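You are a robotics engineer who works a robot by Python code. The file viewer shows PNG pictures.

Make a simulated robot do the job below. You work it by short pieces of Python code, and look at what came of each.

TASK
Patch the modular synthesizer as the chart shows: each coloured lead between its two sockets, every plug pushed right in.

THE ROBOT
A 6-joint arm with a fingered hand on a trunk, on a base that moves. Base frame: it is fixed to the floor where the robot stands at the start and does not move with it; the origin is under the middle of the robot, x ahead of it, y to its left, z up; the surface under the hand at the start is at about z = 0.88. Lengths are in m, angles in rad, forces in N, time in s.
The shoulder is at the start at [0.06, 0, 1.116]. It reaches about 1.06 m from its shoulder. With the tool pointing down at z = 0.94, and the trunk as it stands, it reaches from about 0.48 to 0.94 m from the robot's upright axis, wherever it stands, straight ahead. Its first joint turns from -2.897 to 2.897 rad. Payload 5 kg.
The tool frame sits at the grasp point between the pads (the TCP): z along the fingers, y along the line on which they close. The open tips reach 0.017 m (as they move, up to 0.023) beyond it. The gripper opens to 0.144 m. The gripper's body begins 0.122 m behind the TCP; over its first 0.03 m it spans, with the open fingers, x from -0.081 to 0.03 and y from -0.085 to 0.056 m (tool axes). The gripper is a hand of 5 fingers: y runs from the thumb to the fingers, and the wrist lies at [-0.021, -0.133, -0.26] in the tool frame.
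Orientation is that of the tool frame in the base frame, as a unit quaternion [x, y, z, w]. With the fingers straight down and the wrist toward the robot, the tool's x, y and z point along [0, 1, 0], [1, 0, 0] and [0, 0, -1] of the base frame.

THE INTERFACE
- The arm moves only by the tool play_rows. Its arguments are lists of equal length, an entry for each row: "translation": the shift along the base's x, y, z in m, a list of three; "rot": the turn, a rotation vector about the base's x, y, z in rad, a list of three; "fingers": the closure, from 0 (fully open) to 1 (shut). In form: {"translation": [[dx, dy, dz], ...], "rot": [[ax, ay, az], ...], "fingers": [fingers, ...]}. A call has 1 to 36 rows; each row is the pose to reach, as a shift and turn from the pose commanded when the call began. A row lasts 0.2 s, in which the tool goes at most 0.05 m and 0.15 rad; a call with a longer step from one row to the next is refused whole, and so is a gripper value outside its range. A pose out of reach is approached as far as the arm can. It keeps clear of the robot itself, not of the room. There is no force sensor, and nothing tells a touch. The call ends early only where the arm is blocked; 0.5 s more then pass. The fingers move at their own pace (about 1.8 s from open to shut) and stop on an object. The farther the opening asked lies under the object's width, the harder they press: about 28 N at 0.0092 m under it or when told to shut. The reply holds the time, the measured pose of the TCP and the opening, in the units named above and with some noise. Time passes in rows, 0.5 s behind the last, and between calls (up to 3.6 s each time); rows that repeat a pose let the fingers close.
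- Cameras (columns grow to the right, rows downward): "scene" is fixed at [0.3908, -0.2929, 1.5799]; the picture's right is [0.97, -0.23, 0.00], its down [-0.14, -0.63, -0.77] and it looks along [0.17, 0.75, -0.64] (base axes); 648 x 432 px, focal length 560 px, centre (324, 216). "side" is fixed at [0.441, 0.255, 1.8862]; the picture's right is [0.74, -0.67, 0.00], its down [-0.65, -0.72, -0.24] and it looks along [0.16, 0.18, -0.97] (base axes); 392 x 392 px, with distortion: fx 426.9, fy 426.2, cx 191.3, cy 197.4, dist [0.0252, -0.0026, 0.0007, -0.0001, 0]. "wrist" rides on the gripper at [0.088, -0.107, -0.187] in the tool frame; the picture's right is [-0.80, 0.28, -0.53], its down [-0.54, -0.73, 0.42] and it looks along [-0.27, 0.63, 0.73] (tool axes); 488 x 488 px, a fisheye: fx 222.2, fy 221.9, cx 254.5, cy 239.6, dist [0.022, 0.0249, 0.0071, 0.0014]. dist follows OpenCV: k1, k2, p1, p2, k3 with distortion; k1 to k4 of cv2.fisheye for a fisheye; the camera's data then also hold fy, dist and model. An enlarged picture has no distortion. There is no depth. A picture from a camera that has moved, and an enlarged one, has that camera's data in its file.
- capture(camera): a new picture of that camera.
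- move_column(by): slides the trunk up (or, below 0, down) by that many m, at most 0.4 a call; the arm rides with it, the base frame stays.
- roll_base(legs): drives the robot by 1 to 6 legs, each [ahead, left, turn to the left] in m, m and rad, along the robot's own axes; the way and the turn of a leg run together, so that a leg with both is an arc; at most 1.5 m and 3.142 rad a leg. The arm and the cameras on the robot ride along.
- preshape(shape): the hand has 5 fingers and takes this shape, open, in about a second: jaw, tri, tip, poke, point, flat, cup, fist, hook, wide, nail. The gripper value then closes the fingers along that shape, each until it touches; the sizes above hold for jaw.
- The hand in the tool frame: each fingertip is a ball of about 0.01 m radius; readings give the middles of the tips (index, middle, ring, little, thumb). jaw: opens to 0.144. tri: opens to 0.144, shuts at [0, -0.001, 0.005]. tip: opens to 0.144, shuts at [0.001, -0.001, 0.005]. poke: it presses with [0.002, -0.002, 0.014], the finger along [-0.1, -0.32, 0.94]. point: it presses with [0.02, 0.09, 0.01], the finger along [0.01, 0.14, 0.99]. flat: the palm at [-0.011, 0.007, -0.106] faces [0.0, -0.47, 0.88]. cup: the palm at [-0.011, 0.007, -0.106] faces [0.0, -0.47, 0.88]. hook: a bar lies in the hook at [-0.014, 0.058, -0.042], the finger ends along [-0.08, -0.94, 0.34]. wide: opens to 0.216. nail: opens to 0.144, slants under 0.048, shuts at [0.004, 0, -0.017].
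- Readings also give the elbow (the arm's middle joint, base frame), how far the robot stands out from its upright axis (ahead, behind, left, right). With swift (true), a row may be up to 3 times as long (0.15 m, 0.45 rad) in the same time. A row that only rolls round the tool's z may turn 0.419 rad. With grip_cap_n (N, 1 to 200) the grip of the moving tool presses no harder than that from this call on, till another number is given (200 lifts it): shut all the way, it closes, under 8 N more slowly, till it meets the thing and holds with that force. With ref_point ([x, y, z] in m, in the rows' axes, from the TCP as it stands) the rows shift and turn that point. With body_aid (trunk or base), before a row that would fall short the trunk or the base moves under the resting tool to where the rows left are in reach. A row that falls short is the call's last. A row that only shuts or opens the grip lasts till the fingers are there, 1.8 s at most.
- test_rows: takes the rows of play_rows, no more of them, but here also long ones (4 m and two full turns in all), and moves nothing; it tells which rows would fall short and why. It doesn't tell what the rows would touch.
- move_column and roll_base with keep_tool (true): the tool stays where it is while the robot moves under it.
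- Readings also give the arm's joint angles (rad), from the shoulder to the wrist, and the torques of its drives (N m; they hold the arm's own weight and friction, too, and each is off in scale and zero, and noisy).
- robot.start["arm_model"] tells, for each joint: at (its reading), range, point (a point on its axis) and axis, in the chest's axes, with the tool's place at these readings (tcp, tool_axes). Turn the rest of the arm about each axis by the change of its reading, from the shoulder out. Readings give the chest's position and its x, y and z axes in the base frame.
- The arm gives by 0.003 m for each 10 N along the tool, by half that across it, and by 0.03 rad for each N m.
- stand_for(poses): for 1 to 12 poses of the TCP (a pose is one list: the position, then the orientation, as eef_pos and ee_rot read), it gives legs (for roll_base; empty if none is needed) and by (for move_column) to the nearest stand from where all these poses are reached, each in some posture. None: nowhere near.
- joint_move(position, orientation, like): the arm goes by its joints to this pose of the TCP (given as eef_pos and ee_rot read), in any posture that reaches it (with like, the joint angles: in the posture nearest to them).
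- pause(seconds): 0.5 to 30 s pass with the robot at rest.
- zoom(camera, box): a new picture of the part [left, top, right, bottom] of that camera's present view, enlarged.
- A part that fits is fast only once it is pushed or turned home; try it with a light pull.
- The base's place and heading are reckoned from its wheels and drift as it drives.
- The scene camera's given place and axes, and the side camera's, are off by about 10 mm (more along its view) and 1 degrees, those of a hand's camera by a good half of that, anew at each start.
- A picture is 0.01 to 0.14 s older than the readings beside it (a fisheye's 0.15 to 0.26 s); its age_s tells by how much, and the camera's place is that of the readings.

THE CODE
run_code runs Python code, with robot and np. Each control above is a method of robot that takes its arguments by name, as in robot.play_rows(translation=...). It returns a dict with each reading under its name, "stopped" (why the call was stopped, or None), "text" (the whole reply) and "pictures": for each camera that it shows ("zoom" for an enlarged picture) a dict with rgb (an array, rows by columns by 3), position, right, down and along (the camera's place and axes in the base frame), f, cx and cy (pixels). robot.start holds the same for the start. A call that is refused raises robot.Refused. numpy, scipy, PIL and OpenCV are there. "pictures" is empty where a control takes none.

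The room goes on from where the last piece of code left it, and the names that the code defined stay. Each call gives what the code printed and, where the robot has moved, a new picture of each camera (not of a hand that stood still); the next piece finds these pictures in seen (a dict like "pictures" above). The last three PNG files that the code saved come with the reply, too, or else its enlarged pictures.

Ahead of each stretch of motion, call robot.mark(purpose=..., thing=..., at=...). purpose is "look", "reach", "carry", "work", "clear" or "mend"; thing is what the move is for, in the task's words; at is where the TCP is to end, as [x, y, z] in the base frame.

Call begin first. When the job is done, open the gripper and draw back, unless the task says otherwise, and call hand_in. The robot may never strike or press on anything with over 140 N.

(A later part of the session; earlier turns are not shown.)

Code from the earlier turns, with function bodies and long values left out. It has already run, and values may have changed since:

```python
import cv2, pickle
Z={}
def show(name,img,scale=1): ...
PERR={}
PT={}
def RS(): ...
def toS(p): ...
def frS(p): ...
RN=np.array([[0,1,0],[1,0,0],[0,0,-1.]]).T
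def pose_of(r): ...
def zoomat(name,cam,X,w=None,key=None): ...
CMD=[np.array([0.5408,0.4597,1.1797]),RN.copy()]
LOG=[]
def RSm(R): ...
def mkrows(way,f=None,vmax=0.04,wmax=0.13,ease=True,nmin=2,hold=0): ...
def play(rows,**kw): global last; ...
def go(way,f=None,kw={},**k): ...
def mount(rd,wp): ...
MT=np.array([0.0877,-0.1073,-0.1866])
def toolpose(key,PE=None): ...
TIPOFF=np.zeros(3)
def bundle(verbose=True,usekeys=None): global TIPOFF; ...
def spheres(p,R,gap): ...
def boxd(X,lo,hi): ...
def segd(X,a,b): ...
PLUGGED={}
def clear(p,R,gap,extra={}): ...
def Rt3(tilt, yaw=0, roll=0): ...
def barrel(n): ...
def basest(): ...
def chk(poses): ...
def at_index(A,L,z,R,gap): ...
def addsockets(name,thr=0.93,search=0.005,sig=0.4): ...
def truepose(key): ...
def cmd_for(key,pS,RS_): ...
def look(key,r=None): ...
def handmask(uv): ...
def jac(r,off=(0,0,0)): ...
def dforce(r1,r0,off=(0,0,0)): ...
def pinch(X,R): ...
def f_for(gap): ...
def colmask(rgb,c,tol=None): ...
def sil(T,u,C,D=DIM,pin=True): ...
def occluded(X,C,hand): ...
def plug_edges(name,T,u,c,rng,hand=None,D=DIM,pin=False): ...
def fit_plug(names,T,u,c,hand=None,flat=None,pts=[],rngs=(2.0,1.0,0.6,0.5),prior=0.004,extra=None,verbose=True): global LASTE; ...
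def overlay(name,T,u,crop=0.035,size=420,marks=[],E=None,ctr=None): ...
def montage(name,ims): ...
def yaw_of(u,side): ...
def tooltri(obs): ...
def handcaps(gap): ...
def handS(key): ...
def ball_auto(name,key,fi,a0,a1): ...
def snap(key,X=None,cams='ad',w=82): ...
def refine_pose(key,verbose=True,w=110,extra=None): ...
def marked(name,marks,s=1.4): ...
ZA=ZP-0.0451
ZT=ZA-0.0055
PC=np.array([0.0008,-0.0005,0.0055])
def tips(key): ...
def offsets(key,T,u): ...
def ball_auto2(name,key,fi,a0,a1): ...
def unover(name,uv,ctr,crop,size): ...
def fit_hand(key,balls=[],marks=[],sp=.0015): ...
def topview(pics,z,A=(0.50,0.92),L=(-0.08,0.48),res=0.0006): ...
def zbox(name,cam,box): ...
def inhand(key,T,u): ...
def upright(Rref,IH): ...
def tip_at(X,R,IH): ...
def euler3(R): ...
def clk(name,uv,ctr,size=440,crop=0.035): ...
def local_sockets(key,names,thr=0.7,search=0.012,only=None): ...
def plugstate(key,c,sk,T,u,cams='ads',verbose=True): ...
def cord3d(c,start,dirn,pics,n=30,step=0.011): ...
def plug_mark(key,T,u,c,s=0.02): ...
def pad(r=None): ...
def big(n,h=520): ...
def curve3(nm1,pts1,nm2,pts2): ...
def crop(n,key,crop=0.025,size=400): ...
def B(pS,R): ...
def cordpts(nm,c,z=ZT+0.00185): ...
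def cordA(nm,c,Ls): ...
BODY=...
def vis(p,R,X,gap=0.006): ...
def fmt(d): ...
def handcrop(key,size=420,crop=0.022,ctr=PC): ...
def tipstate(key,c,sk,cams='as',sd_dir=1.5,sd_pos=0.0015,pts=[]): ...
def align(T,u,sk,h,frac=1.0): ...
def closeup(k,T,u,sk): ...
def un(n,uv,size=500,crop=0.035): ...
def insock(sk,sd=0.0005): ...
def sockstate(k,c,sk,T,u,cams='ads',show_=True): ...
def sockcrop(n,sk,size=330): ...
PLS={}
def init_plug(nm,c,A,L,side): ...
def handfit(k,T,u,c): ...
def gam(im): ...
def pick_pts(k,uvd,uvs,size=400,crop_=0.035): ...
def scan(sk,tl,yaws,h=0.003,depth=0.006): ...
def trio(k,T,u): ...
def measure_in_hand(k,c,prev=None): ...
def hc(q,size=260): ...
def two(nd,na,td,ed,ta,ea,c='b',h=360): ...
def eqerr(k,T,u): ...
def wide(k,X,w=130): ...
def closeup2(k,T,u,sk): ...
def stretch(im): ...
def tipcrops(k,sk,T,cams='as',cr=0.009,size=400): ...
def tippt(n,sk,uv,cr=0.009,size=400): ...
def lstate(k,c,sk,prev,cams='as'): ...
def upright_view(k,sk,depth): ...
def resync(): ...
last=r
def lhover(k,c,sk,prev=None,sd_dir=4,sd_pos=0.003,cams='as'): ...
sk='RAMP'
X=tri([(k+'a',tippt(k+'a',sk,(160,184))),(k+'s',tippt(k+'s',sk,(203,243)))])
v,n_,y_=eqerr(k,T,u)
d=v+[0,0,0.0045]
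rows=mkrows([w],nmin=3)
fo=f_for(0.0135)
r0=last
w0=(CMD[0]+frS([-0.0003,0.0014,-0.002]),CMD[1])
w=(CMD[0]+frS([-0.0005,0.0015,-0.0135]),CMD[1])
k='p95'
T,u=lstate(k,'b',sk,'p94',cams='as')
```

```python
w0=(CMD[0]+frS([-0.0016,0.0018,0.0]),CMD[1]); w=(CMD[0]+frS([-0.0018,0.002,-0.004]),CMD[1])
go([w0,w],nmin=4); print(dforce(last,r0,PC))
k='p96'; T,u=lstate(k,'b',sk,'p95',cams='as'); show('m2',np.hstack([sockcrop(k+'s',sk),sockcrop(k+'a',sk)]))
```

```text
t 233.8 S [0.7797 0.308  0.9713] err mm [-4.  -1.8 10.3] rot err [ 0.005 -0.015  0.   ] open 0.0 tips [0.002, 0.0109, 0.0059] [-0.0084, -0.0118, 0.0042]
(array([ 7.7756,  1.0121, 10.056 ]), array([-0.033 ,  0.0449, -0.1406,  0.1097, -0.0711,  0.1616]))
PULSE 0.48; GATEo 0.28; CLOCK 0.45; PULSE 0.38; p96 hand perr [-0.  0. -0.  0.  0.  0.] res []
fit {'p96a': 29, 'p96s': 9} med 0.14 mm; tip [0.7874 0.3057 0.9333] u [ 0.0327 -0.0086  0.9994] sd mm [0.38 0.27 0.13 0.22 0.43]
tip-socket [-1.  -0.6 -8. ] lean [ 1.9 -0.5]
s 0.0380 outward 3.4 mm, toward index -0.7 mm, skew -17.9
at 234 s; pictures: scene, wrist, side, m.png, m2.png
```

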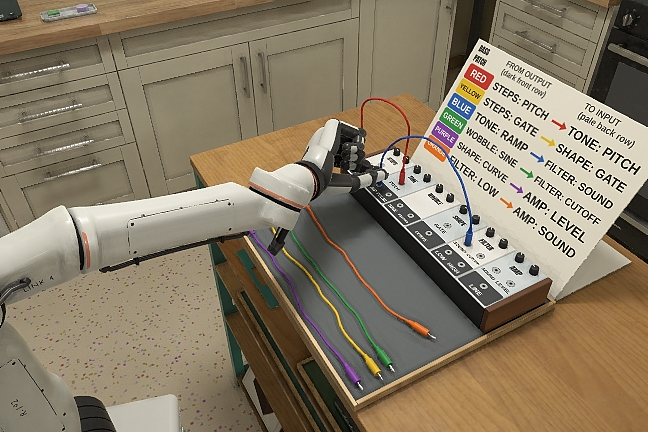

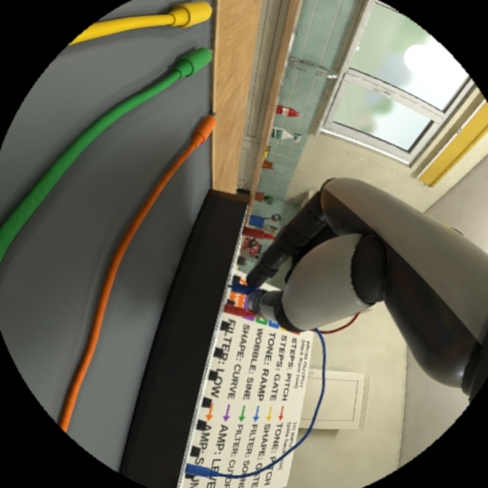

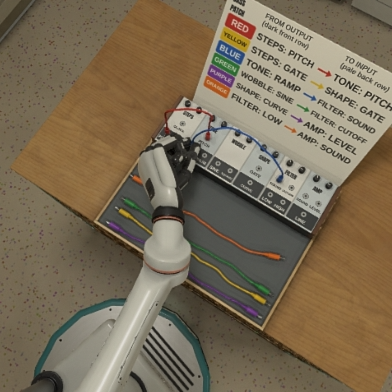

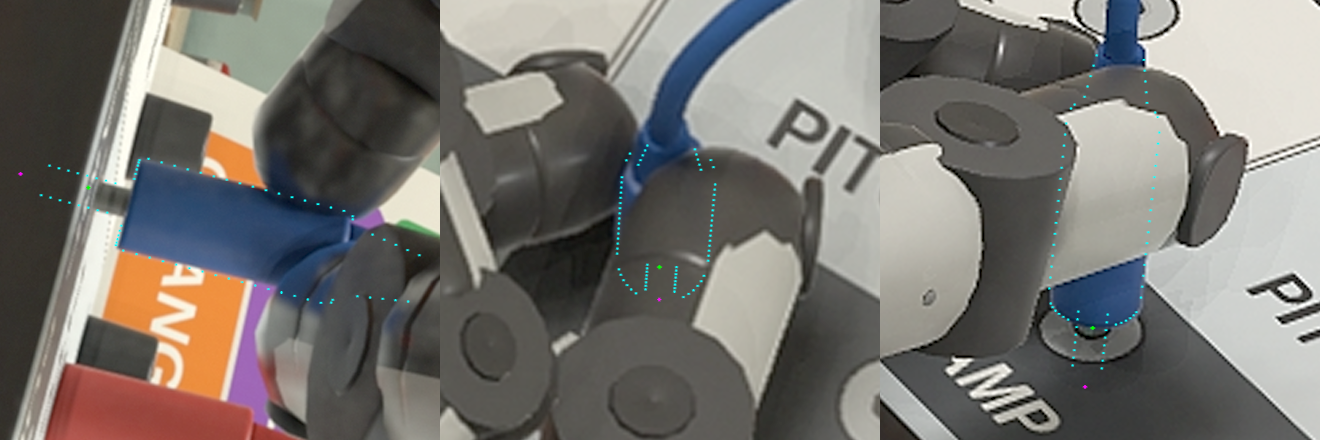

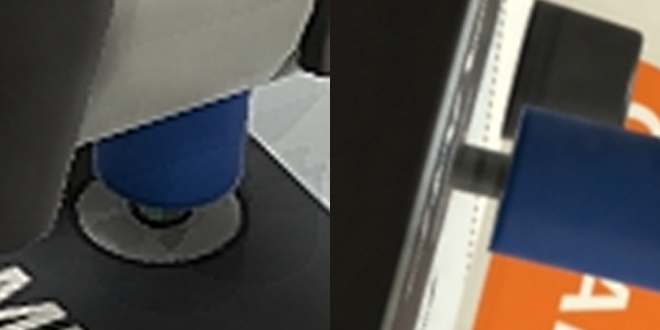

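```python
w=(CMD[0]+frS([-0.0003,0.0003,-0.006]),CMD[1])
go([w],nmin=3); print(dforce(last,r0,PC))
k='p97'; T,u=lstate(k,'b',sk,'p96',cams='as'); show('m2',np.hstack([sockcrop(k+'s',sk),sockcrop(k+'a',sk)]))
```

```text
t 234.9 S [0.7784 0.3101 0.962 ] err mm [-5.  0.  7.] rot err [ 0.002 -0.009  0.   ] open 0.0 tips [0.0014, 0.0095, 0.0065] [-0.0031, -0.0128, 0.0052]
(array([-1.2179, -2.4631,  4.6328]), array([ 0.2272,  0.2642, -0.4805, -0.0979,  0.0289,  0.1371]))
CLOCK 0.38; p97 hand perr [-0.  0. -0.  0.  0.  0.] res []
fit {'p97a': 27, 'p97s': 12} med 0.12 mm; tip [0.7907 0.3059 0.9257] u [-0.023   0.0231  0.9995] sd mm [0.36 0.26 0.09 0.21 0.45]
tip-socket [  2.4  -0.5 -15.6] lean [-1.3  1.3]
s 0.0343 outward 5.5 mm, toward index 2.0 mm, skew -4.2
at 235 s; pictures: scene, wrist, side, m.png, m2.png
```

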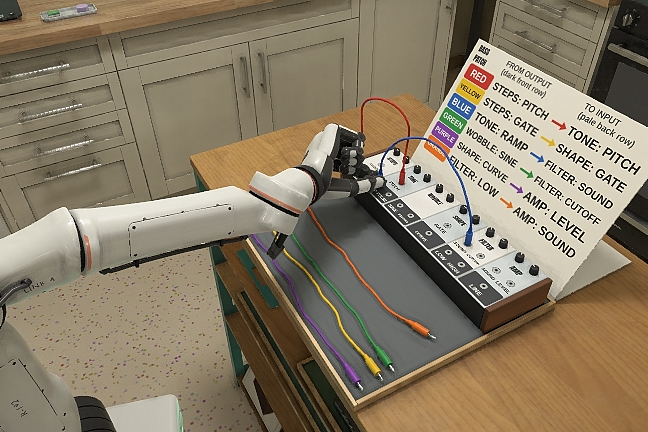

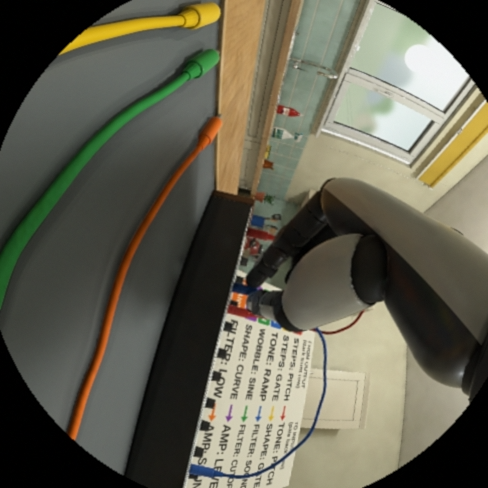

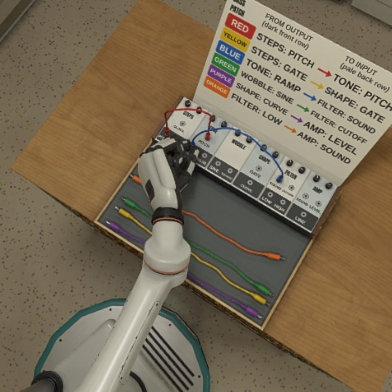

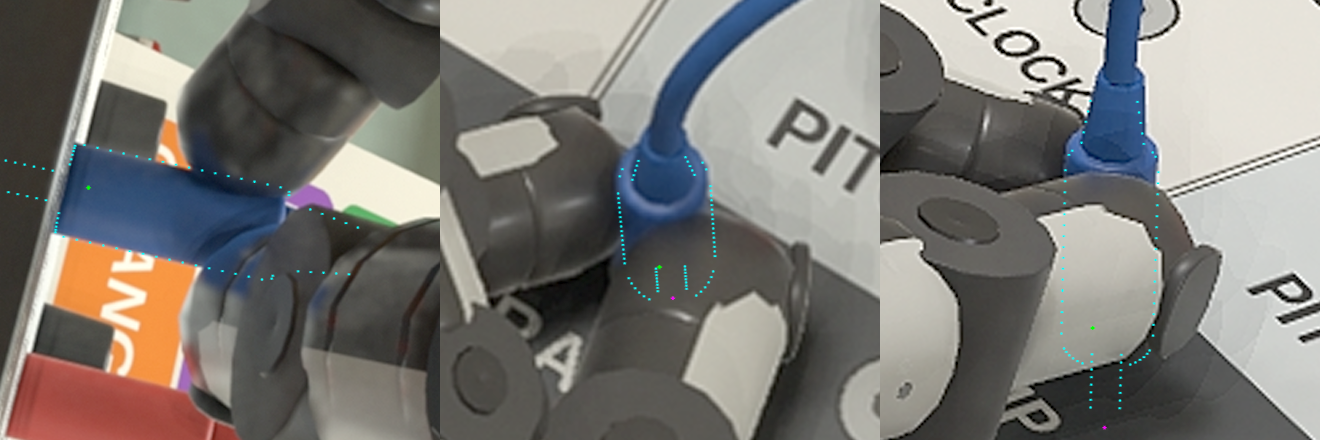

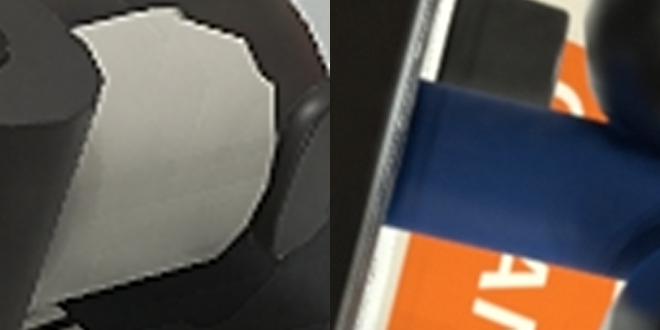

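```python
PLUGGED['RAMP']='b'
print({a:(np.round(toS(b[0]),4),np.round(toS(b[1]),3)) for a,b in PLS.items()} if isinstance(list(PLS.values())[0],tuple) else PLS)
print(BODY,MT,TIPOFF)
zoomat('gLd','side',frS([0.606,0.369,ZA]),w=66); zoomat('gLa','wrist',frS([0.595,0.369,ZA]),w=130,key='p97')
montage('m',[cv2.resize(np.ascontiguousarray(Z[n]['rgb']),(500,500)) for n in ('gLd','gLa')])
```

```text
{'oR': (array([ 0.6878, -0.0084,  0.8965]), array([-0.284,  0.959,  0.002])), 'bR': (array([0.6346, 0.0399, 0.8959]), array([0.584, 0.809, 0.068])), 'gR': (array([ 0.6017, -0.0272,  0.8964]), array([ 0.008,  1.   , -0.004])), 'yR': (array([ 0.588 , -0.0508,  0.8963]), array([-0.246,  0.969, -0.002])), 'pR': (array([ 0.5463, -0.0293,  0.8963]), array([-0.014,  1.   ,  0.002])), 'bL': (array([0.617 , 0.4052, 0.8953]), array([ 0.723, -0.688,  0.069])), 'oL': (array([0.6625, 0.4097, 0.8951]), array([ 0.034, -0.999,  0.031])), 'gL': (array([0.6068, 0.3949, 0.8945]), array([-0.023, -0.999,  0.046])), 'yL': (array([0.5798, 0.3913, 0.8949]), array([-0.019, -0.999,  0.035])), 'b1': (array([0.6386, 0.2522, 0.8942]), array([0.67 , 0.7  , 0.246])), 'b2': (array([0.701 , 0.1774, 0.8913]), array([0.74 , 0.262, 0.619]))}
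[((-0.02, 0.0, -0.125), 0.045), ((-0.025, -0.03, -0.16), 0.05), ((-0.021, -0.075, -0.2), 0.045), ((-0.021, -0.133, -0.26), 0.06), ((-0.05, 0.015, -0.11), 0.03)] [ 0.0877 -0.1073 -0.1866] [-0.0001  0.      0.0011]
at 235 s; pictures: m.png
```

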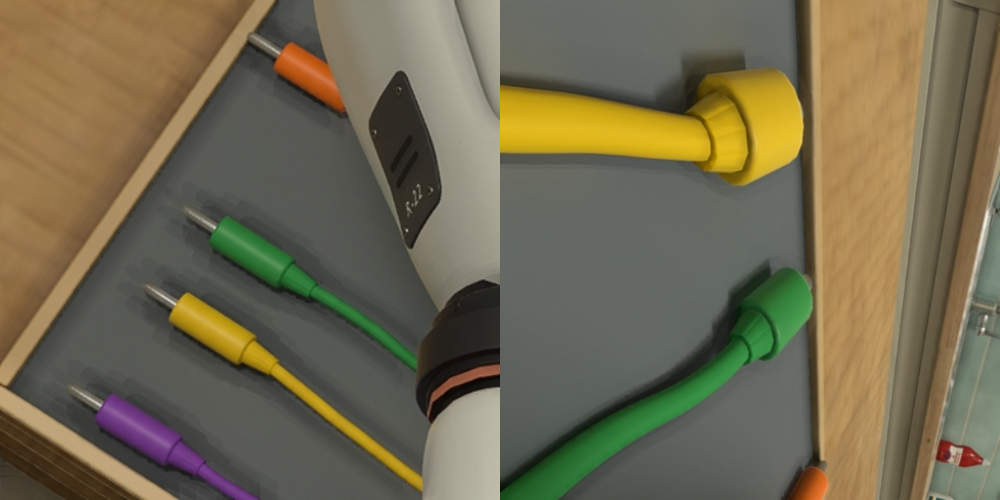

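```python
for nm,c in (('gL','g'),('yL','y')):
    T_,u_=PLS[nm]; PLS[nm]=fit_plug(['gLd'],T_,u_,c,flat=ZA,rngs=(3,2,1,0.6,0.5))
T,u=PLS['gL']; print(yaw_of(u,'L'),toS(T+u*0.026),toS(PLS['yL'][0]+PLS['yL'][1]*0.026))
print(RN)
pS=toS(CMD[0]); RS0=RS().T@CMD[1]; print(euler3(RS0))
Rg=Rt3(-58,1,-2.7); Xg=toS(T+u*0.026)
for z in (0.925,0.8985): print(fmt(clear(pinch([Xg[0],Xg[1],z],Rg),Rg,0.0145)))
way=[(pS-RS0[:,2]*0.035+[0,0,0.008],RS0),(np.array([0.68,0.35,0.99]),Rt3(-59,50,0)),(pinch([Xg[0],Xg[1],0.94],Rt3(-58,8,-2)),Rt3(-58,8,-2)),(pinch([Xg[0],Xg[1],0.917],Rg),Rg)]
chk(way)
for p_,R_ in way: print(fmt(clear(p_,R_,0.016)))
chk([(pinch([0.606,0.44,0.905],Rg),Rg),(pinch([0.606,0.43,0.8915],Rt3(15,0,0)),Rt3(15,0,0))])
```

```text
fit {'gLd': 58} med 0.19 mm; tip [0.6062 0.3936 0.8961] u [-0.0078 -1.      0.005 ] sd mm [0.07 0.07 0.15 0.15 0.2 ]
fit {'gLd': 58} med 0.15 mm; tip [0.5792 0.3902 0.8961] u [-0.0032 -1.      0.0042] sd mm [0.05 0.07 0.15 0.14 0.2 ]
-0.44637835584188496 [0.606  0.3676 0.8962] [0.5791 0.3642 0.8962]
[[ 0.  1.  0.]
 [ 1.  0.  0.]
 [ 0.  0. -1.]]
[-64.7  80.   -6.1]
synth:101.3(m2) tray:32.6(i20) knob:208.0(m2) PITCHo:124.0(m2) TPITCH:194.0(m2) FSOUND:325.5(i10) RAMP:151.7(m2)
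synth:99.1(m2) tray:6.1(i20) knob:207.3(m2) PITCHo:124.1(m2) TPITCH:194.0(m2) FSOUND:327.6(i1) RAMP:151.7(m2)
[0.752 0.314 0.978] [-0.42 -0.27  2.04  1.21  0.45 -2.74] err 0.0 sv 0.045
[0.68 0.35 0.99] [-0.96 -0.26  1.91 -1.24  0.84 -0.25] err 0.0001 sv 0.019
[0.606 0.372 0.944] [-1.23  0.13  1.63 -1.76  1.91 -0.03] err 0.0 sv 0.093
[0.606 0.372 0.921] [-1.21  0.22  1.58 -1.81  2.02  0.  ] err 0.0 sv 0.111
synth:21.2(t10) tray:55.6(cam) knob:102.8(i10) PITCHo:36.3(i1) TPITCH:59.9(t10) FSOUND:194.2(t1) RAMP:22.6(t10)
synth:70.0(i10) tray:92.3(i20) knob:168.0(i1) PITCHo:82.3(i1) TPITCH:138.2(i10) FSOUND:268.1(t10) RAMP:96.1(i10)
synth:109.0(m2) tray:47.2(i20) knob:214.3(m2) PITCHo:129.9(m2) TPITCH:197.6(i1) FSOUND:326.6(i10) RAMP:154.7(i1)
synth:100.0(m2) tray:24.6(i20) knob:207.5(m2) PITCHo:124.0(m2) TPITCH:194.0(m2) FSOUND:325.5(i1) RAMP:151.7(m2)
[0.606 0.444 0.909] [-1.29  0.4   1.36  2.76 -2.14 -1.73] err 0.0093 sv 0.011
[0.606 0.428 0.897] [-0.81 -0.23  1.85  2.86 -0.99 -2.19] err 0.1424 sv 0.093
at 235 s; pictures: none, as the robot has not moved
```

```python
for e in LOG:
    t,pc,Rc,p,R,op,tq=e; Rs=RS().T@R; X=toS(p+R@PC)
    print(t,np.round(X,4),euler3(Rs),op,'dz',round(1000*(p[2]-pc[2]),1))
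print([ (j['range']) for j in robot.start['arm_model']['joints']] if 'joints' in robot.start['arm_model'] else robot.start['arm_model'])
```

```text
0.6978 0.363  0.9636] [23.8  8.8  3.2] 0.0183 dz -0.2
34.2 [0.6998 0.3631 0.9209] [23.8  8.8  3.2] 0.0178 dz -0.9
35.6 [0.701  0.3631 0.9135] [22.6  9.1  0.1] 0.0178 dz 12.0
37.8 [0.699  0.3648 0.9187] [38.1 -7.8  2.6] 0.0146 dz 1.0
39.1 [0.7025 0.365  0.9056] [38.3 -8.4  2.9] 0.0149 dz 3.5
40.4 [0.7024 0.3646 0.9053] [38.2 -8.4  2.8] 0.0025 dz 3.2
41.9 [0.6946 0.3654 0.9076] [ 38.2 -13.3   3.2] 0.0017 dz 4.0
43.9 [0.6972 0.3631 0.9125] [44.9  1.9  3. ] 0.0152 dz -0.1
45.2 [0.6969 0.3633 0.9048] [43.9  2.2  2.3] 0.0129 dz 4.1
46.1 [0.6977 0.3626 0.9057] [43.6  2.1  2.1] 0.0001 dz 5.0
47.7 [0.6967 0.364  0.9175] [43.4  2.7  2.6] 0.0001 dz 0.8
51.5 [0.6991 0.3648 0.9178] [-59.1  10.    0.4] 0.0177 dz 0.2
53.2 [0.6993 0.3646 0.9019] [-59.3  11.   -0.6] 0.0192 dz 3.8
53.8 [0.6994 0.3651 0.9021] [-59.3  11.1  -0.7] 0.0132 dz 4.0
55.5 [0.6993 0.3662 0.9158] [-58.9  11.   -0.2] 0.0 dz -0.3
56.7 [0.7005 0.3658 0.9117] [-58.9   8.4  -1.9] 0.018 dz -1.1
58.0 [0.7016 0.3665 0.9017] [-59.    8.2  -1.8] 0.0183 dz 0.9
59.3 [0.703  0.3659 0.9021] [-58.9   8.5  -2.1] 0.0023 dz 1.3
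60.6 [0.7024 0.3665 0.9153] [-58.8   8.4  -1.9] 0.0023 dz 0.6
61.7 [0.7007 0.3682 0.9136] [-60.8   7.   -4.7] 0.0163 dz 1.7
63.1 [0.7013 0.3698 0.9006] [-61.    6.9  -4.6] 0.0167 dz 0.7
64.6 [0.7019 0.3698 0.9001] [-61.    7.2  -4.8] 0.0032 dz 0.2
66.3 [0.6886 0.4211 0.9053] [-60.9   3.6  -4.8] 0.0036 dz 0.2
68.0 [0.6898 0.4209 0.9059] [-61.1   3.7  -4.8] 0.0219 dz 0.8
71.7 [0.689  0.4211 0.9301] [35.2  0.4 -0.1] 0.0194 dz 0.6
73.2 [0.6863 0.42   0.9036] [38.  -0.3  1.5] 0.0194 dz 0.3
74.1 [0.6864 0.4199 0.9031] [38.  -0.3  1.6] 0.0012 dz -0.2
78.1 [0.7926 0.3775 0.9803] [-41.9   4.6  -3.8] 0.0022 dz -0.3
79.8 [0.7895 0.3797 0.9731] [-51.5   5.6  -3.6] 0.004 dz -0.7
81.4 [0.789  0.3794 0.9658] [-51.5   5.4  -3.7] 0.002 dz 1.0
82.6 [0.7888 0.3797 0.9591] [-51.6   5.5  -3.7] 0.0013 dz 3.8
84.4 [0.7892 0.375  0.9662] [-51.5   5.4  -3.6] 0.0181 dz -0.6
86.8 [0.7893 0.3746 0.9599] [-51.4   5.3  -4. ] 0.0082 dz 4.6
87.6 [0.7887 0.3751 0.9596] [-51.5   5.2  -4.1] 0.0084 dz 7.3
88.7 [0.788  0.3746 0.9619] [-51.4   5.   -3.7] 0.0083 dz 0.1
90.4 [0.7831 0.4103 0.9912] [-51.4   5.   -3.7] 0.0162 dz -0.6
94.3 [0.7144 0.0849 0.9197] [-56.8  14.7  -3.7] 0.0081 dz -0.0
96.8 [0.6935 0.1114 0.9046] [-58.1   8.   -4.2] 0.0198 dz -0.6
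98.6 [0.6937 0.1351 0.9047] [-59.    2.   -4.5] 0.02 dz 0.0
100.6 [0.7018 0.1388 0.9022] [-59.6  -5.2  -4.6] 0.0122 dz 0.9
102.7 [0.7004 0.1379 0.9022] [-59.6  -5.2  -4.6] 0.0022 dz 1.9
104.2 [0.6975 0.1372 0.9233] [-59.5  -5.   -4.6] 0.0 dz 1.0
105.1 [0.7004 0.1379 0.9159] [-59.9  -4.7  -4.5] 0.0159 dz -0.1
106.2 [0.7004 0.1378 0.9031] [-59.9  -4.6  -4.5] 0.0152 dz 0.1
107.9 [0.6769 0.1471 0.9056] [-58.6 -23.1  -5.7] 0.0151 dz 2.6
109.2 [0.6847 0.1375 0.9097] [-59.3 -20.5  -5.1] 0.016 dz 0.6
110.3 [0.6841 0.1378 0.9044] [-58.3 -20.   -6. ] 0.0164 dz 2.2
111.5 [0.6843 0.1355 0.9062] [-59.2 -17.2  -5.5] 0.0145 dz 0.5
113.0 [0.6847 0.1353 0.9067] [-59.2 -17.3  -5.4] 0.0028 dz 1.0
114.1 [0.6861 0.1355 0.9032] [-59.3 -17.2  -5.6] 0.0027 dz 3.0
115.9 [0.68   0.1361 0.9047] [-58.9  -2.2  -5.4] 0.0027 dz 0.2
117.7 [0.6796 0.1365 0.9016] [-59.1 -19.   -5.5] 0.0027 dz 2.3
118.6 [0.6795 0.1367 0.8998] [-59.3 -18.5  -7.6] 0.0025 dz 2.5
119.5 [0.6794 0.1366 0.9001] [-59.3 -18.5  -7.8] 0.002 dz 2.8
121.0 [0.6788 0.1352 0.9221] [-59.1 -18.7  -7.7] 0.0001 dz 0.8
123.7 [0.683  0.1313 0.9575] [ -3.2 -36.    0.2] 0.0848 dz 1.0
126.8 [0.6826 0.1284 0.8982] [ -0.4 -36.5   0. ] 0.0275 dz 0.2
128.4 [0.6821 0.1291 0.8807] [  0.2 -36.5   0. ] 0.0168 dz 0.7
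130.5 [0.6825 0.1305 0.8799] [  0.2 -36.5   0. ] 0.0056 dz 0.9
131.6 [0.6836 0.1288 0.8943] [  0.2 -36.5   0. ] 0.0052 dz 0.3
133.1 [0.6477 0.1511 0.8851] [ -0.3 -45.6   0. ] 0.0051 dz 0.5
133.8 [0.6477 0.1512 0.8853] [ -0.3 -45.6   0. ] 0.0052 dz 2.7
135.5 [0.6473 0.1518 0.884 ] [ -0.1 -46.1   0.1] 0.0188 dz 1.4
137.2 [0.6478 0.1547 0.9435] [-14.2 -45.2  -1.1] 0.0189 dz 1.0
140.7 [0.6535 0.1538 0.918 ] [-42.1 -52.1  -2.1] 0.0164 dz 1.0
142.2 [0.6525 0.1539 0.9048] [-41.7 -52.7  -1.7] 0.0171 dz 2.7
143.5 [0.6515 0.1524 0.9024] [-41.7 -52.6  -2.1] 0.0 dz 0.3
144.8 [0.6534 0.1551 0.9243] [-41.6 -52.6  -1.9] 0.0 dz 0.2
145.9 [0.6706 0.1636 0.9647] [-40.2 -39.9  -1.8] 0.0 dz -0.3
150.0 [0.8266 0.2831 0.9833] [35.9 -8.1  0.2] 0.0 dz 0.4
150.8 [0.8292 0.2854 0.9775] [34.2 -8.1 -0. ] 0.0 dz -0.2
152.3 [0.8279 0.2844 0.9696] [34.4 -8.1 -0. ] 0.0 dz 1.9
154.4 [0.8279 0.2849 0.9696] [34.2 -8.1 -0. ] 0.0212 dz 0.9
155.3 [0.8288 0.2878 0.9769] [34.2 -8.2  0. ] 0.0156 dz 0.7
157.1 [0.8289 0.288  0.9766] [34.2 -8.1 -0. ] 0.0036 dz 0.4
158.5 [0.8282 0.2896 0.9683] [34.4 -8.1 -0.4] 0.0036 dz 4.6
159.1 [0.8277 0.2889 0.9676] [34.4 -8.2 -0.3] 0.0038 dz 6.9
160.1 [0.8288 0.29   0.9672] [34.2 -8.1 -0.2] 0.0208 dz 0.5
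163.9 [0.6325 0.0077 0.9178] [-66.2   1.4  -5.3] 0.0131 dz 0.8
165.6 [0.633  0.0054 0.9009] [-61.6   0.7  -2.7] 0.0132 dz 5.5
166.9 [0.6326 0.0077 0.9015] [-61.6   1.1  -2.9] 0.0027 dz 4.6
169.1 [0.6328 0.0062 0.9135] [-61.5   0.8  -2.7] 0.0029 dz 0.6
173.2 [0.652  0.1932 1.2226] [-52.4   4.   -0.2] 0.0008 dz 0.6
176.3 [0.7645 0.1569 1.1401] [-45.   34.    0.1] 0.0 dz 0.1
179.2 [0.6469 0.0589 0.9156] [-56.3 -35.7  -2.6] 0.0113 dz 0.5
180.5 [0.6453 0.0611 0.9021] [-55.9 -36.3  -2.7] 0.0135 dz 2.9
182.2 [0.6456 0.0596 0.9005] [-56.  -36.2  -3.2] 0.0001 dz 1.3
183.9 [0.6507 0.0877 0.9046] [-52.3 -39.   -2.8] 0.0001 dz -0.2
185.1 [0.6506 0.0879 0.9044] [-52.2 -39.2  -2.8] 0.0166 dz -0.4
186.0 [0.6559 0.0961 0.906 ] [-52.1 -39.1  -2.6] 0.0166 dz 0.2
187.5 [0.6556 0.095  0.9019] [-50.  -47.7  -2.5] 0.0175 dz 3.2
188.6 [0.6571 0.0944 0.902 ] [-49.8 -47.5  -2.9] 0.0 dz 3.3
190.3 [0.6559 0.099  0.9592] [-49.8 -36.2  -2. ] 0.0 dz -0.8
193.4 [0.6585 0.1364 1.2258] [-44.    5.9  -0.3] 0.0 dz -0.2
197.9 [0.8269 0.0934 0.9858] [ 40.7 -13.9   2.9] 0.0 dz 1.1
202.7 [0.7193 0.1877 0.9334] [ -6.8 102.    9.4] 0.021 dz -0.6
204.1 [0.7226 0.184  0.9111] [ -6.3 102.1   9.7] 0.014 dz -0.5
205.6 [0.7238 0.1846 0.9106] [ -6.5 102.1   9.8] 0.0062 dz -0.4
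208.2 [0.8273 0.0942 0.9782] [-56.6  63.9   1. ] 0.0055 dz -0.3
209.1 [0.8277 0.0947 0.974 ] [-58.1  63.8  -2.1] 0.0055 dz 0.6
210.1 [0.8288 0.0958 0.966 ] [-58.2  63.9  -2.2] 0.0055 dz 1.6
210.9 [0.829  0.0958 0.9651] [-58.2  63.9  -2.2] 0.0061 dz 1.7
212.2 [0.827  0.0968 0.9591] [-58.2  64.   -2.1] 0.006 dz 10.2
212.9 [0.8261 0.0956 0.9545] [-58.   64.1  -2.2] 0.0062 dz 5.6
213.4 [0.826  0.0953 0.9541] [-57.8  64.1  -2. ] 0.0062 dz 12.2
214.4 [0.8266 0.0948 0.9611] [-57.4  63.9  -1.7] 0.0239 dz 7.3
216.1 [0.7688 0.1212 1.0196] [-57.4  63.9  -1.7] 0.0223 dz 6.2
218.8 [0.6628 0.264  1.031 ] [12.2 80.5  5.2] 0.0174 dz 2.3
222.0 [0.6597 0.2656 0.9059] [12.1 80.9  4.4] 0.0175 dz 5.4
223.9 [0.6599 0.2655 0.9065] [11.7 81.2  4.5] 0.0062 dz 3.6
226.7 [0.7829 0.3079 0.9869] [-62.6  79.5   2.3] 0.0055 dz 1.8
227.7 [0.784  0.3041 0.9823] [-64.7  80.1  -6.6] 0.0055 dz 0.9
229.0 [0.7844 0.3045 0.9739] [-64.8  80.   -6.5] 0.0055 dz 3.0
231.1 [0.7881 0.3046 0.9789] [-64.8  80.   -6.5] 0.0025 dz 3.5
232.6 [0.7864 0.3072 0.9694] [-65.3  80.1  -6.6] 0.0 dz 7.5
233.8 [0.7843 0.307  0.9683] [-65.5  80.1  -6.6] 0.0 dz 10.3
234.9 [0.783  0.3091 0.9589] [-65.2  80.1  -6.3] 0.0 dz 7.0
{'at': [-0.68783, -0.18326, 0.0, 1.9251, -0.78994, 1.09397, 0.59498], 'range': [[-2.86234, 2.86234], [-1.46608, 2.05949], [0.0, 0.0], [0.03491, 2.56563], [-2.86234, 2.86234], [-2.86234, 2.86234], [-3.00197, 3.00197]], 'point': [[0.0596, -0.0009, -0.1714], [0.0596, -0.0011, 0.0003], [0.0446, -0.0134, 0.1046], [0.0394, -0.0179, 0.3552], [0.1445, 0.0684, 0.3715], [0.3569, 0.243, 0.3243], [0.399, 0.2431, 0.2684]], 'axis': [[0.0004, 0.001, -1.0], [-0.6349, 0.7726, 0.0005], [0.0, 0.0, 0.0], [-0.6349, 0.7726, 0.0005], [0.7614, 0.6258, -0.1692], [-0.0868, 0.7181, -0.6905], [0.6019, 0.0014, -0.7986]], 'slides': [False, False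, False, False, False, False, False], 'tcp': [0.4902, 0.2648, 0.0642], 'tool_axes': [[-0.0003, 1.0, 0.0015], [1.0, 0.0003, 0.0001], [0.0001, 0.0015, -1.0]]}
at 235 s; pictures: none, as the robot has not moved
```

```python
for n,(a,b,r0_,r1_) in handcaps(0.008).items(): print(n,np.round(a,4),np.round(b,4),r0_,r1_)
def plugcaps(nm,tag=None):
    T_,u_=PLS[nm]; tag=tag or nm
    return {tag+'b':(toS(T_+u_*0.016),toS(T_+u_*0.036),0.0055),tag+'p':(toS(T_+u_*0.001),toS(T_+u_*0.013),0.00175),tag+'r':(toS(T_+u_*0.039),toS(T_+u_*0.049),0.0032)}
T,u=PLS['gL']
for tl in (-58,-40,-20,0,15):
    for s_ in (0.018,0.026,0.035):
        Rg=Rt3(tl,0,-3.5); Xg=toS(T+u*s_); cl=clear(pinch([Xg[0],Xg[1],0.9005],Rg),Rg,0.008,extra=plugcaps('yL'))
        print(tl,s_,fmt({a:b for a,b in cl.items() if b[0]<20}))
```

```text
i1 [0.0012 0.0135 0.005 ] [ 0.002   0.0295 -0.0107] 0.0093 0.0108
i2 [ 0.002   0.0295 -0.0107] [ 0.007   0.0409 -0.0483] 0.0108 0.012
i3 [ 0.007   0.0409 -0.0483] [ 0.012  0.036 -0.098] 0.012 0.013
t1 [ 0.0003 -0.0159  0.004 ] [-0.001  -0.0289 -0.0225] 0.0108 0.0135
t2 [-0.001  -0.0289 -0.0225] [ 0.004 -0.047 -0.075] 0.0135 0.016
t3 [ 0.004 -0.047 -0.075] [ 0.008 -0.05  -0.13 ] 0.018 0.022
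m1 [-0.0115 -0.0047 -0.0665] [-0.0125  0.0065 -0.044 ] 0.0095 0.0105
m2 [-0.0125  0.0065 -0.044 ] [-0.013   0.0448 -0.044 ] 0.011 0.012
m3 [-0.013   0.0448 -0.044 ] [-0.012  0.038 -0.093] 0.012 0.013
r1 [-0.035  -0.0107 -0.079 ] [-0.036  0.001 -0.056] 0.0095 0.0105
r2 [-0.036  0.001 -0.056] [-0.038  0.039 -0.053] 0.011 0.012
r3 [-0.038  0.039 -0.053] [-0.036  0.036 -0.1  ] 0.012 0.013
l1 [-0.0527 -0.012  -0.088 ] [-0.055 -0.007 -0.065] 0.0095 0.0105
l2 [-0.055 -0.007 -0.065] [-0.061  0.026 -0.057] 0.011 0.012
l3 [-0.061  0.026 -0.057] [-0.06   0.031 -0.113] 0.012 0.013
palm [-0.063  0.025 -0.115] [-0.045 -0.055 -0.17 ] 0.019 0.024
cam [ 0.088 -0.107 -0.187] [ 0.094 -0.12  -0.202] 0.02 0.02
-58 0.018 tray:8.4(i20) yLb:-4.0(t1) yLp:-1.8(t1) yLr:14.2(t10)
-58 0.026 tray:8.4(i20) yLb:-5.6(t1) yLp:-1.8(t1) yLr:7.3(t10)
-58 0.035 tray:8.4(i20) yLb:-5.6(t1) yLp:0.2(t1) yLr:0.8(t10)
-40 0.018 tray:12.4(i20) yLb:-3.9(t1) yLp:-0.7(t1) yLr:13.9(t10)
-40 0.026 tray:12.4(i20) yLb:-4.5(t1) yLp:0.4(t1) yLr:7.0(t10)
-40 0.035 tray:12.4(i20) yLb:-4.6(t1) yLp:4.7(t1) yLr:0.7(t10)
-20 0.018 tray:15.6(i20) yLb:-3.9(t1) yLp:-0.3(t1) yLr:13.4(t10)
-20 0.026 tray:15.6(i20) yLb:-4.2(t1) yLp:2.3(t1) yLr:6.6(t10)
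-20 0.035 tray:15.6(i20) yLb:-4.2(t1) yLp:8.2(t1) yLr:0.4(t10)
0 0.018 tray:17.0(i20) yLb:-4.1(t1) yLp:-0.1(t1) yLr:12.5(t1)
0 0.026 tray:17.0(i20) yLb:-4.1(t1) yLp:3.3(t1) yLr:5.7(t1)
0 0.035 tray:17.0(i20) yLb:-4.2(t1) yLp:10.1(t1) yLr:-0.2(t1)
15 0.018 tray:16.7(i20) yLb:-4.3(t1) yLp:-0.0(t1) yLr:10.4(t1)
15 0.026 tray:16.7(i20) yLb:-4.3(t1) yLp:3.6(t10) yLr:4.2(t1)
15 0.035 tray:16.7(i20) yLb:-4.4(t1) yLp:10.5(t10) yLr:-0.9(t1)
at 235 s; pictures: none, as the robot has not moved
```

```python
T,u=PLS['gL']; Rg=Rt3(15,0,-1.5)
def thumb_at(X,R,gap): return np.array(X)-R@handcaps(gap)['t1'][0]
pg=thumb_at([0.5930,0.3690,ZT+0.0108],Rg,0.0145); print(pg,pg+Rg@PC)
p0=toS(pose_of(last)[0])
for mid in (Rt3(-45,68,-3),Rt3(-35,70,-3),Rt3(-30,50,-3)):
    way=[(p0-RS0[:,2]*0.03+[0,0,0.008],Rt3(-61,80,-5)),(np.array([0.69,0.34,0.995]),mid),(pg+[0.005,0,0.045],Rt3(8,8,-1.5)),(pg+[0,0,0.022],Rg)]
    chk(way); print()
for p_,R_ in way: print(fmt(clear(p_,R_,0.016)))
```

```text
[0.6117 0.3677 0.9058] [0.6114 0.3699 0.9007]
[0.751 0.313 0.983] [-0.42 -0.25  1.97  0.95  0.52 -2.5 ] err 0.0 sv 0.047
[0.69  0.34  0.995] [-0.61 -0.29  1.83 -0.01  0.7  -1.37] err 0.0 sv 0.049
[0.617 0.368 0.951] [-0.66 -0.25  1.76 -0.36  1.11  0.01] err 0.0 sv 0.065
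[0.612 0.368 0.928] [-0.65 -0.31  1.89 -0.31  0.99  0.21] err 0.0 sv 0.087

[0.751 0.313 0.983] [-0.42 -0.25  1.97  0.95  0.52 -2.5 ] err 0.0 sv 0.047
[0.69  0.34  0.995] [-0.52 -0.2   1.69  0.12  0.96 -1.55] err 0.0 sv 0.052
[0.617 0.368 0.951] [-0.66 -0.25  1.76 -0.36  1.11  0.01] err 0.0 sv 0.086
[0.612 0.368 0.928] [-0.65 -0.31  1.89 -0.31  0.99  0.21] err 0.0 sv 0.087

[0.751 0.313 0.983] [-0.42 -0.25  1.97  0.95  0.52 -2.5 ] err 0.0 sv 0.047
[0.69  0.34  0.995] [-0.66 -0.16  1.63 -0.33  0.97 -0.88] err 0.0 sv 0.047
[0.617 0.368 0.951] [-0.66 -0.25  1.76 -0.36  1.11  0.01] err 0.0 sv 0.092
[0.612 0.368 0.928] [-0.65 -0.31  1.89 -0.31  0.99  0.21] err 0.0 sv 0.087

synth:26.2(t10) tray:76.3(cam0) knob:104.6(i10) PITCHo:37.8(i1) TPITCH:61.3(t10) FSOUND:194.3(t1) RAMP:24.8(t10)
synth:65.9(i10) tray:103.5(i20) knob:160.0(i1) PITCHo:73.7(i1) TPITCH:127.8(i10) FSOUND:256.1(t10) RAMP:86.0(i10)
synth:97.8(m2) tray:61.0(i20) knob:197.1(m2) PITCHo:112.8(m2) TPITCH:157.5(r2) FSOUND:254.5(palm0) RAMP:116.3(r2)
synth:95.4(m2) tray:38.0(i20) knob:200.0(m2) PITCHo:118.0(i2) TPITCH:162.7(r2) FSOUND:246.0(palm0) RAMP:120.1(m2)
at 235 s; pictures: none, as the robot has not moved
```

```python
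fo=f_for(0.0145)
robot.mark(purpose='clear',thing='blue lead at RAMP',at=[float(x) for x in frS(way[0][0])])
w0=(CMD[0]+frS([0.001,0,0.0055]),CMD[1])
go([w0],f=fo,nmin=1,ease=False,kw=dict(grip_cap_n=7)) if False else None
rows=mkrows([w0,B(*way[0])],f=fo,nmin=4)
way2=[B(*w_) for w_ in way]
rows=mkrows([w0]+way2,f=fo,hold=1)
rows['translation']=[(w0[0]-CMD[0]).tolist(),(w0[0]-CMD[0]+frS([-0.006,0,0.003])).tolist()]+rows['translation'][1:]; rows['rot']=[[0,0,0]]*2+rows['rot'][1:]; rows['fingers']=[fo]*len(rows['rot'])
tt=np.array(rows['translation']); print(np.round(toS(tt[:5]),4),np.round(np.linalg.norm(np.diff(np.array(rows['rot']),axis=0),axis=1).max(),3),len(tt))
```

```text
[[ 0.001   0.      0.0055]
 [-0.005   0.      0.0085]
 [-0.0358  0.0051  0.0285]
 [-0.0468  0.0098  0.0307]
 [-0.0578  0.0146  0.0329]] 0.13 19
at 235 s; pictures: none, as the robot has not moved
```

```python
rows['translation'][1]=frS([-0.011,0.001,0.013]).tolist()
r1={a:b[:3] for a,b in rows.items()}
robot.mark(purpose='reach',thing='green lead, left plug',at=[float(x) for x in way2[-1][0]])
play(rows,grip_cap_n=7)
k='p98'; snap(k,X=T+u*0.026,cams='ads',w=110)
montage('m',[gam(overlay(k+q,T,u,crop=0.045,size=440,marks=[(x,(255,255,0)) for x in tips(k)])) for q in 'ads'])
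zoomat('chk','scene',PT['RAMP']); show('m2',sockcrop('chk','RAMP'))
```

```text
t 239.9 S [0.6097 0.3664 0.9276] err mm [-2.1 -1.3 -0.2] rot err [-0.     0.003 -0.002] open 0.0107 tips [0.0013, 0.0167, 0.0055] [0.0002, -0.0178, 0.0055]
p98 1 sockets; perr [ 0.1 -0.3  0.2 -0.4 -0.7 -0.8] rms px 0.0
pinch [0.6104 0.3681 0.9232] index [0.6276 0.3686 0.9237] thumb [0.5931 0.3676 0.9226]
at 240 s; pictures: scene, wrist, side, m.png, m2.png
```

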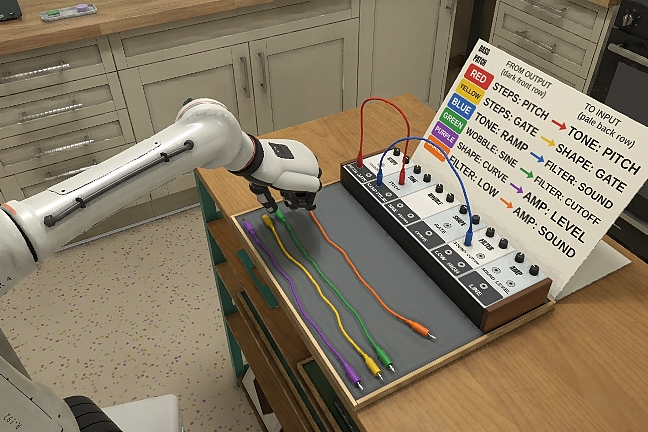

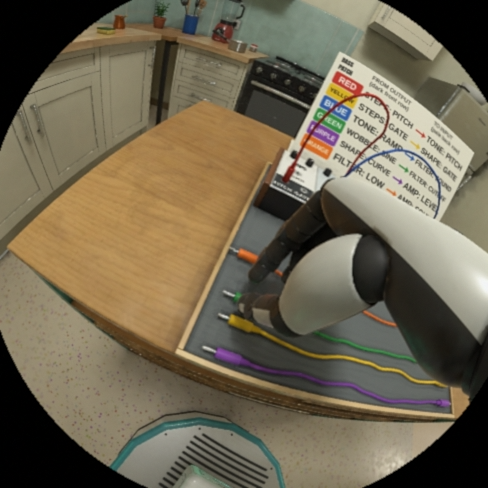

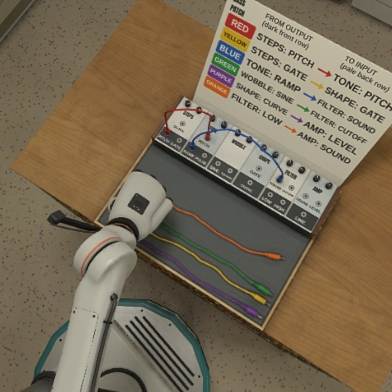

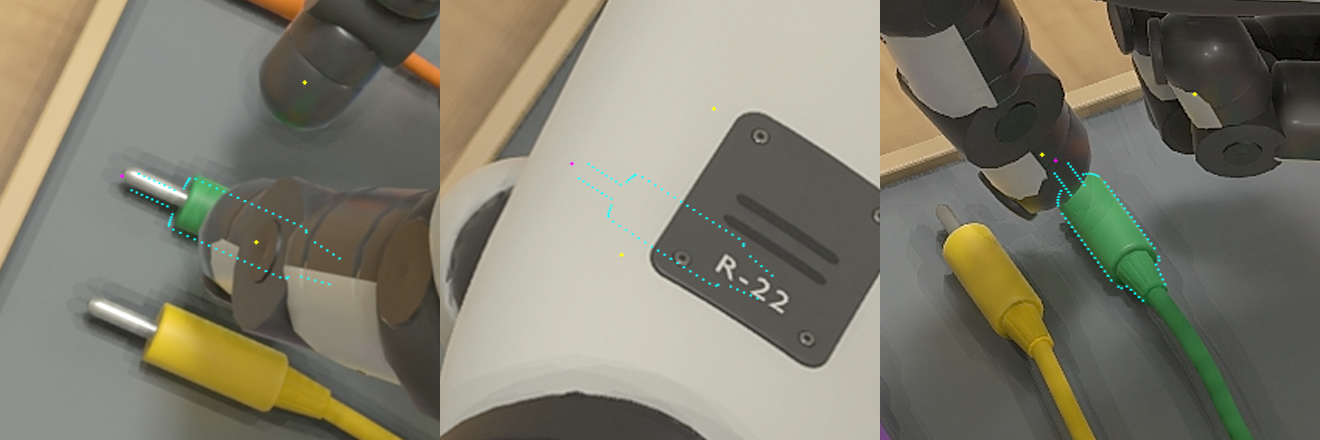

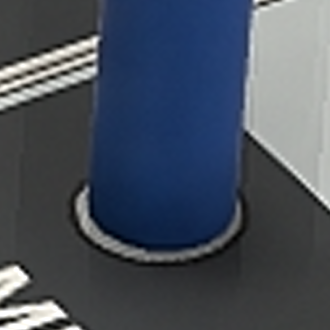

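```python
Ty,uy=PLS['yL']; mk_=plug_mark(k,Ty,uy,'y'); fit_hand(k,[(k+'s',4,20,150)],[mk_]); print([toS(x) for x in tips(k)])
montage('m',[gam(overlay(k+q,T,u,crop=0.035,size=440,marks=[(x,(255,255,0)) for x in tips(k)])) for q in 'as'])
```

```text
p98 hand perr [-1.8  0.5  0.1  2.2 -3.4 -5.3] res [ 0.4 -2.2 -1.2 -0.2]
[array([0.6265, 0.3698, 0.923 ]), array([0.592 , 0.3689, 0.9217])]
at 240 s; pictures: m.png
```

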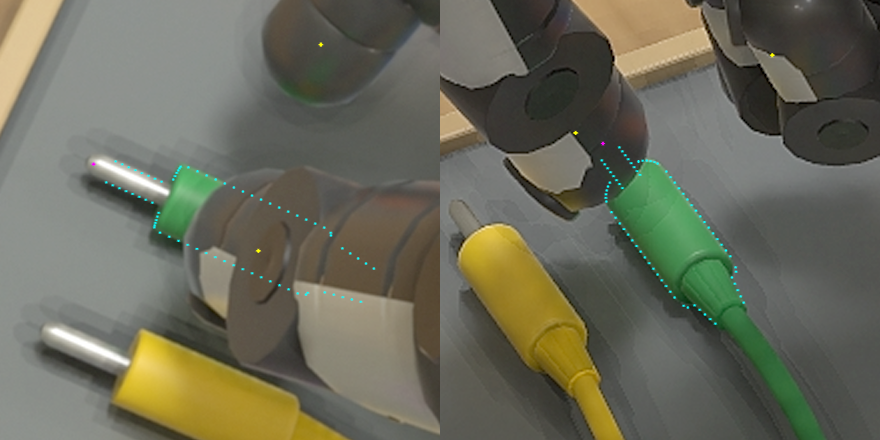

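```python
r0=last; w=(CMD[0]+frS([0.0018,0,-0.0215]),CMD[1]); wm=(CMD[0]+frS([0.0008,0,-0.016]),CMD[1])
rows=mkrows([wm,w],nmin=5,hold=2); play(rows); print(dforce(last,r0,PC))
PERR['p99']=PERR[k].copy(); k='p99'; look(k); X=T+u*0.026
zoomat(k+'a','wrist',X,w=110,key=k); zoomat(k+'s','scene',X); print([toS(x) for x in tips(k)])
montage('m',[gam(overlay(k+q,T,u,crop=0.035,size=500,marks=[(x,(255,255,0)) for x in tips(k)])) for q in 'as'])
```

```text
t 241.3 S [0.6115 0.3656 0.9109] err mm [-2.  -2.   4.6] rot err [-0.     0.003 -0.002] open 0.0136 tips [0.0013, 0.0167, 0.0055] [0.0004, -0.0182, 0.0035]
(array([-0.846 ,  1.1104,  4.7976]), array([-0.4143, -0.0024, -0.0446, -0.0727, -0.0062, -0.0091]))
[array([0.6283, 0.3698, 0.905 ]), array([0.5933, 0.3686, 0.9057])]
at 241 s; pictures: scene, wrist, side, m.png
```

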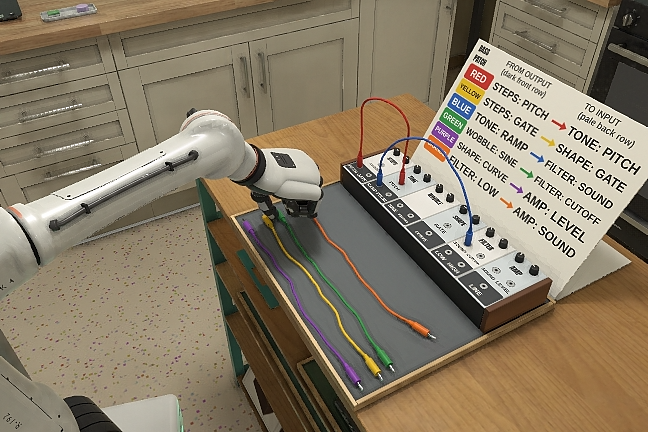

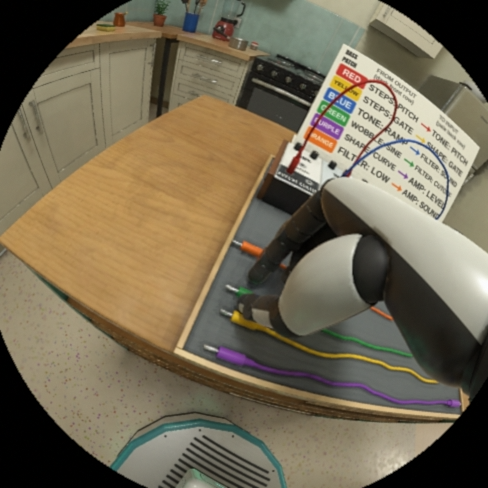

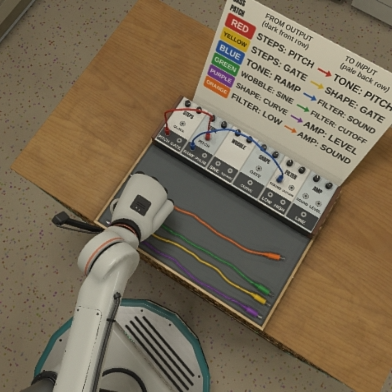

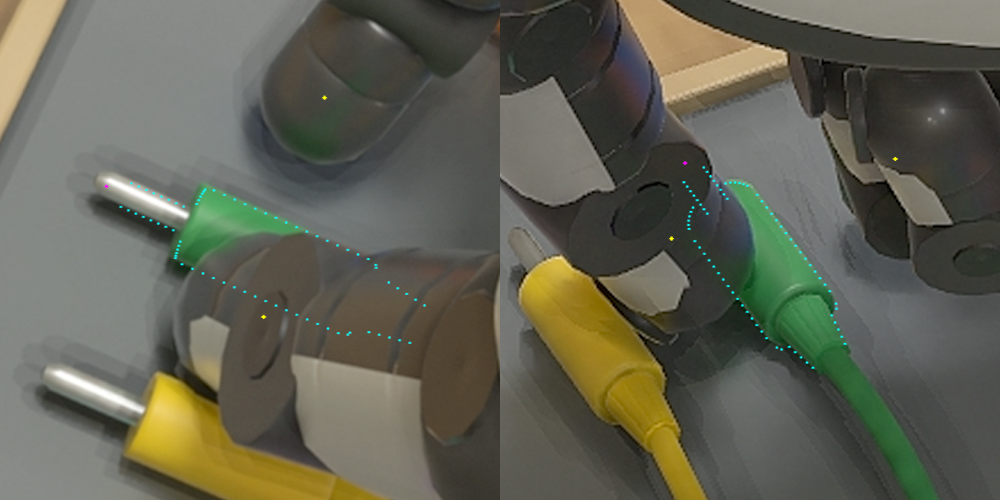

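```python
robot.mark(purpose='reach',thing='green lead, left plug (ease it away from the yellow one)',at=[float(x) for x in CMD[0]+frS([0.014,0.019,0.002])])
tr=[[0,0.002,0.0065],[0,0.012,0.007],[0,0.020,0.0055],[0.0005,0.0205,0.002],[0.005,0.0205,0.002],[0.011,0.0205,0.002],[0.0145,0.0205,0.002]]
play(dict(translation=[frS(x).tolist() for x in tr],rot=[[0,0,0]]*len(tr),fingers=[fo]*len(tr))); print(dforce(last,r0,PC))
PERR['p100']=PERR[k].copy(); k='p100'; look(k); X=T+u*0.022
zoomat(k+'a','wrist',X,w=110,key=k); zoomat(k+'s','scene',X); print([toS(x) for x in tips(k)])
montage('m',[gam(overlay(k+q,T,u,crop=0.035,size=500,marks=[(x,(255,255,0)) for x in tips(k)])) for q in 'as'])
```

```text
t 243.0 S [0.6263 0.3875 0.9107] err mm [-1.8 -0.7  2.4] rot err [-0.001  0.005 -0.002] open 0.013 tips [0.0013, 0.0167, 0.0055] [-0.0004, -0.0188, 0.004]
(array([0.0183, 1.324 , 0.2879]), array([-0.2753, -0.6546,  0.5697, -0.0438, -0.0753,  0.0323]))
[array([0.6424, 0.3898, 0.9053]), array([0.6069, 0.388 , 0.9052])]
at 243 s; pictures: scene, wrist, side, m.png
```

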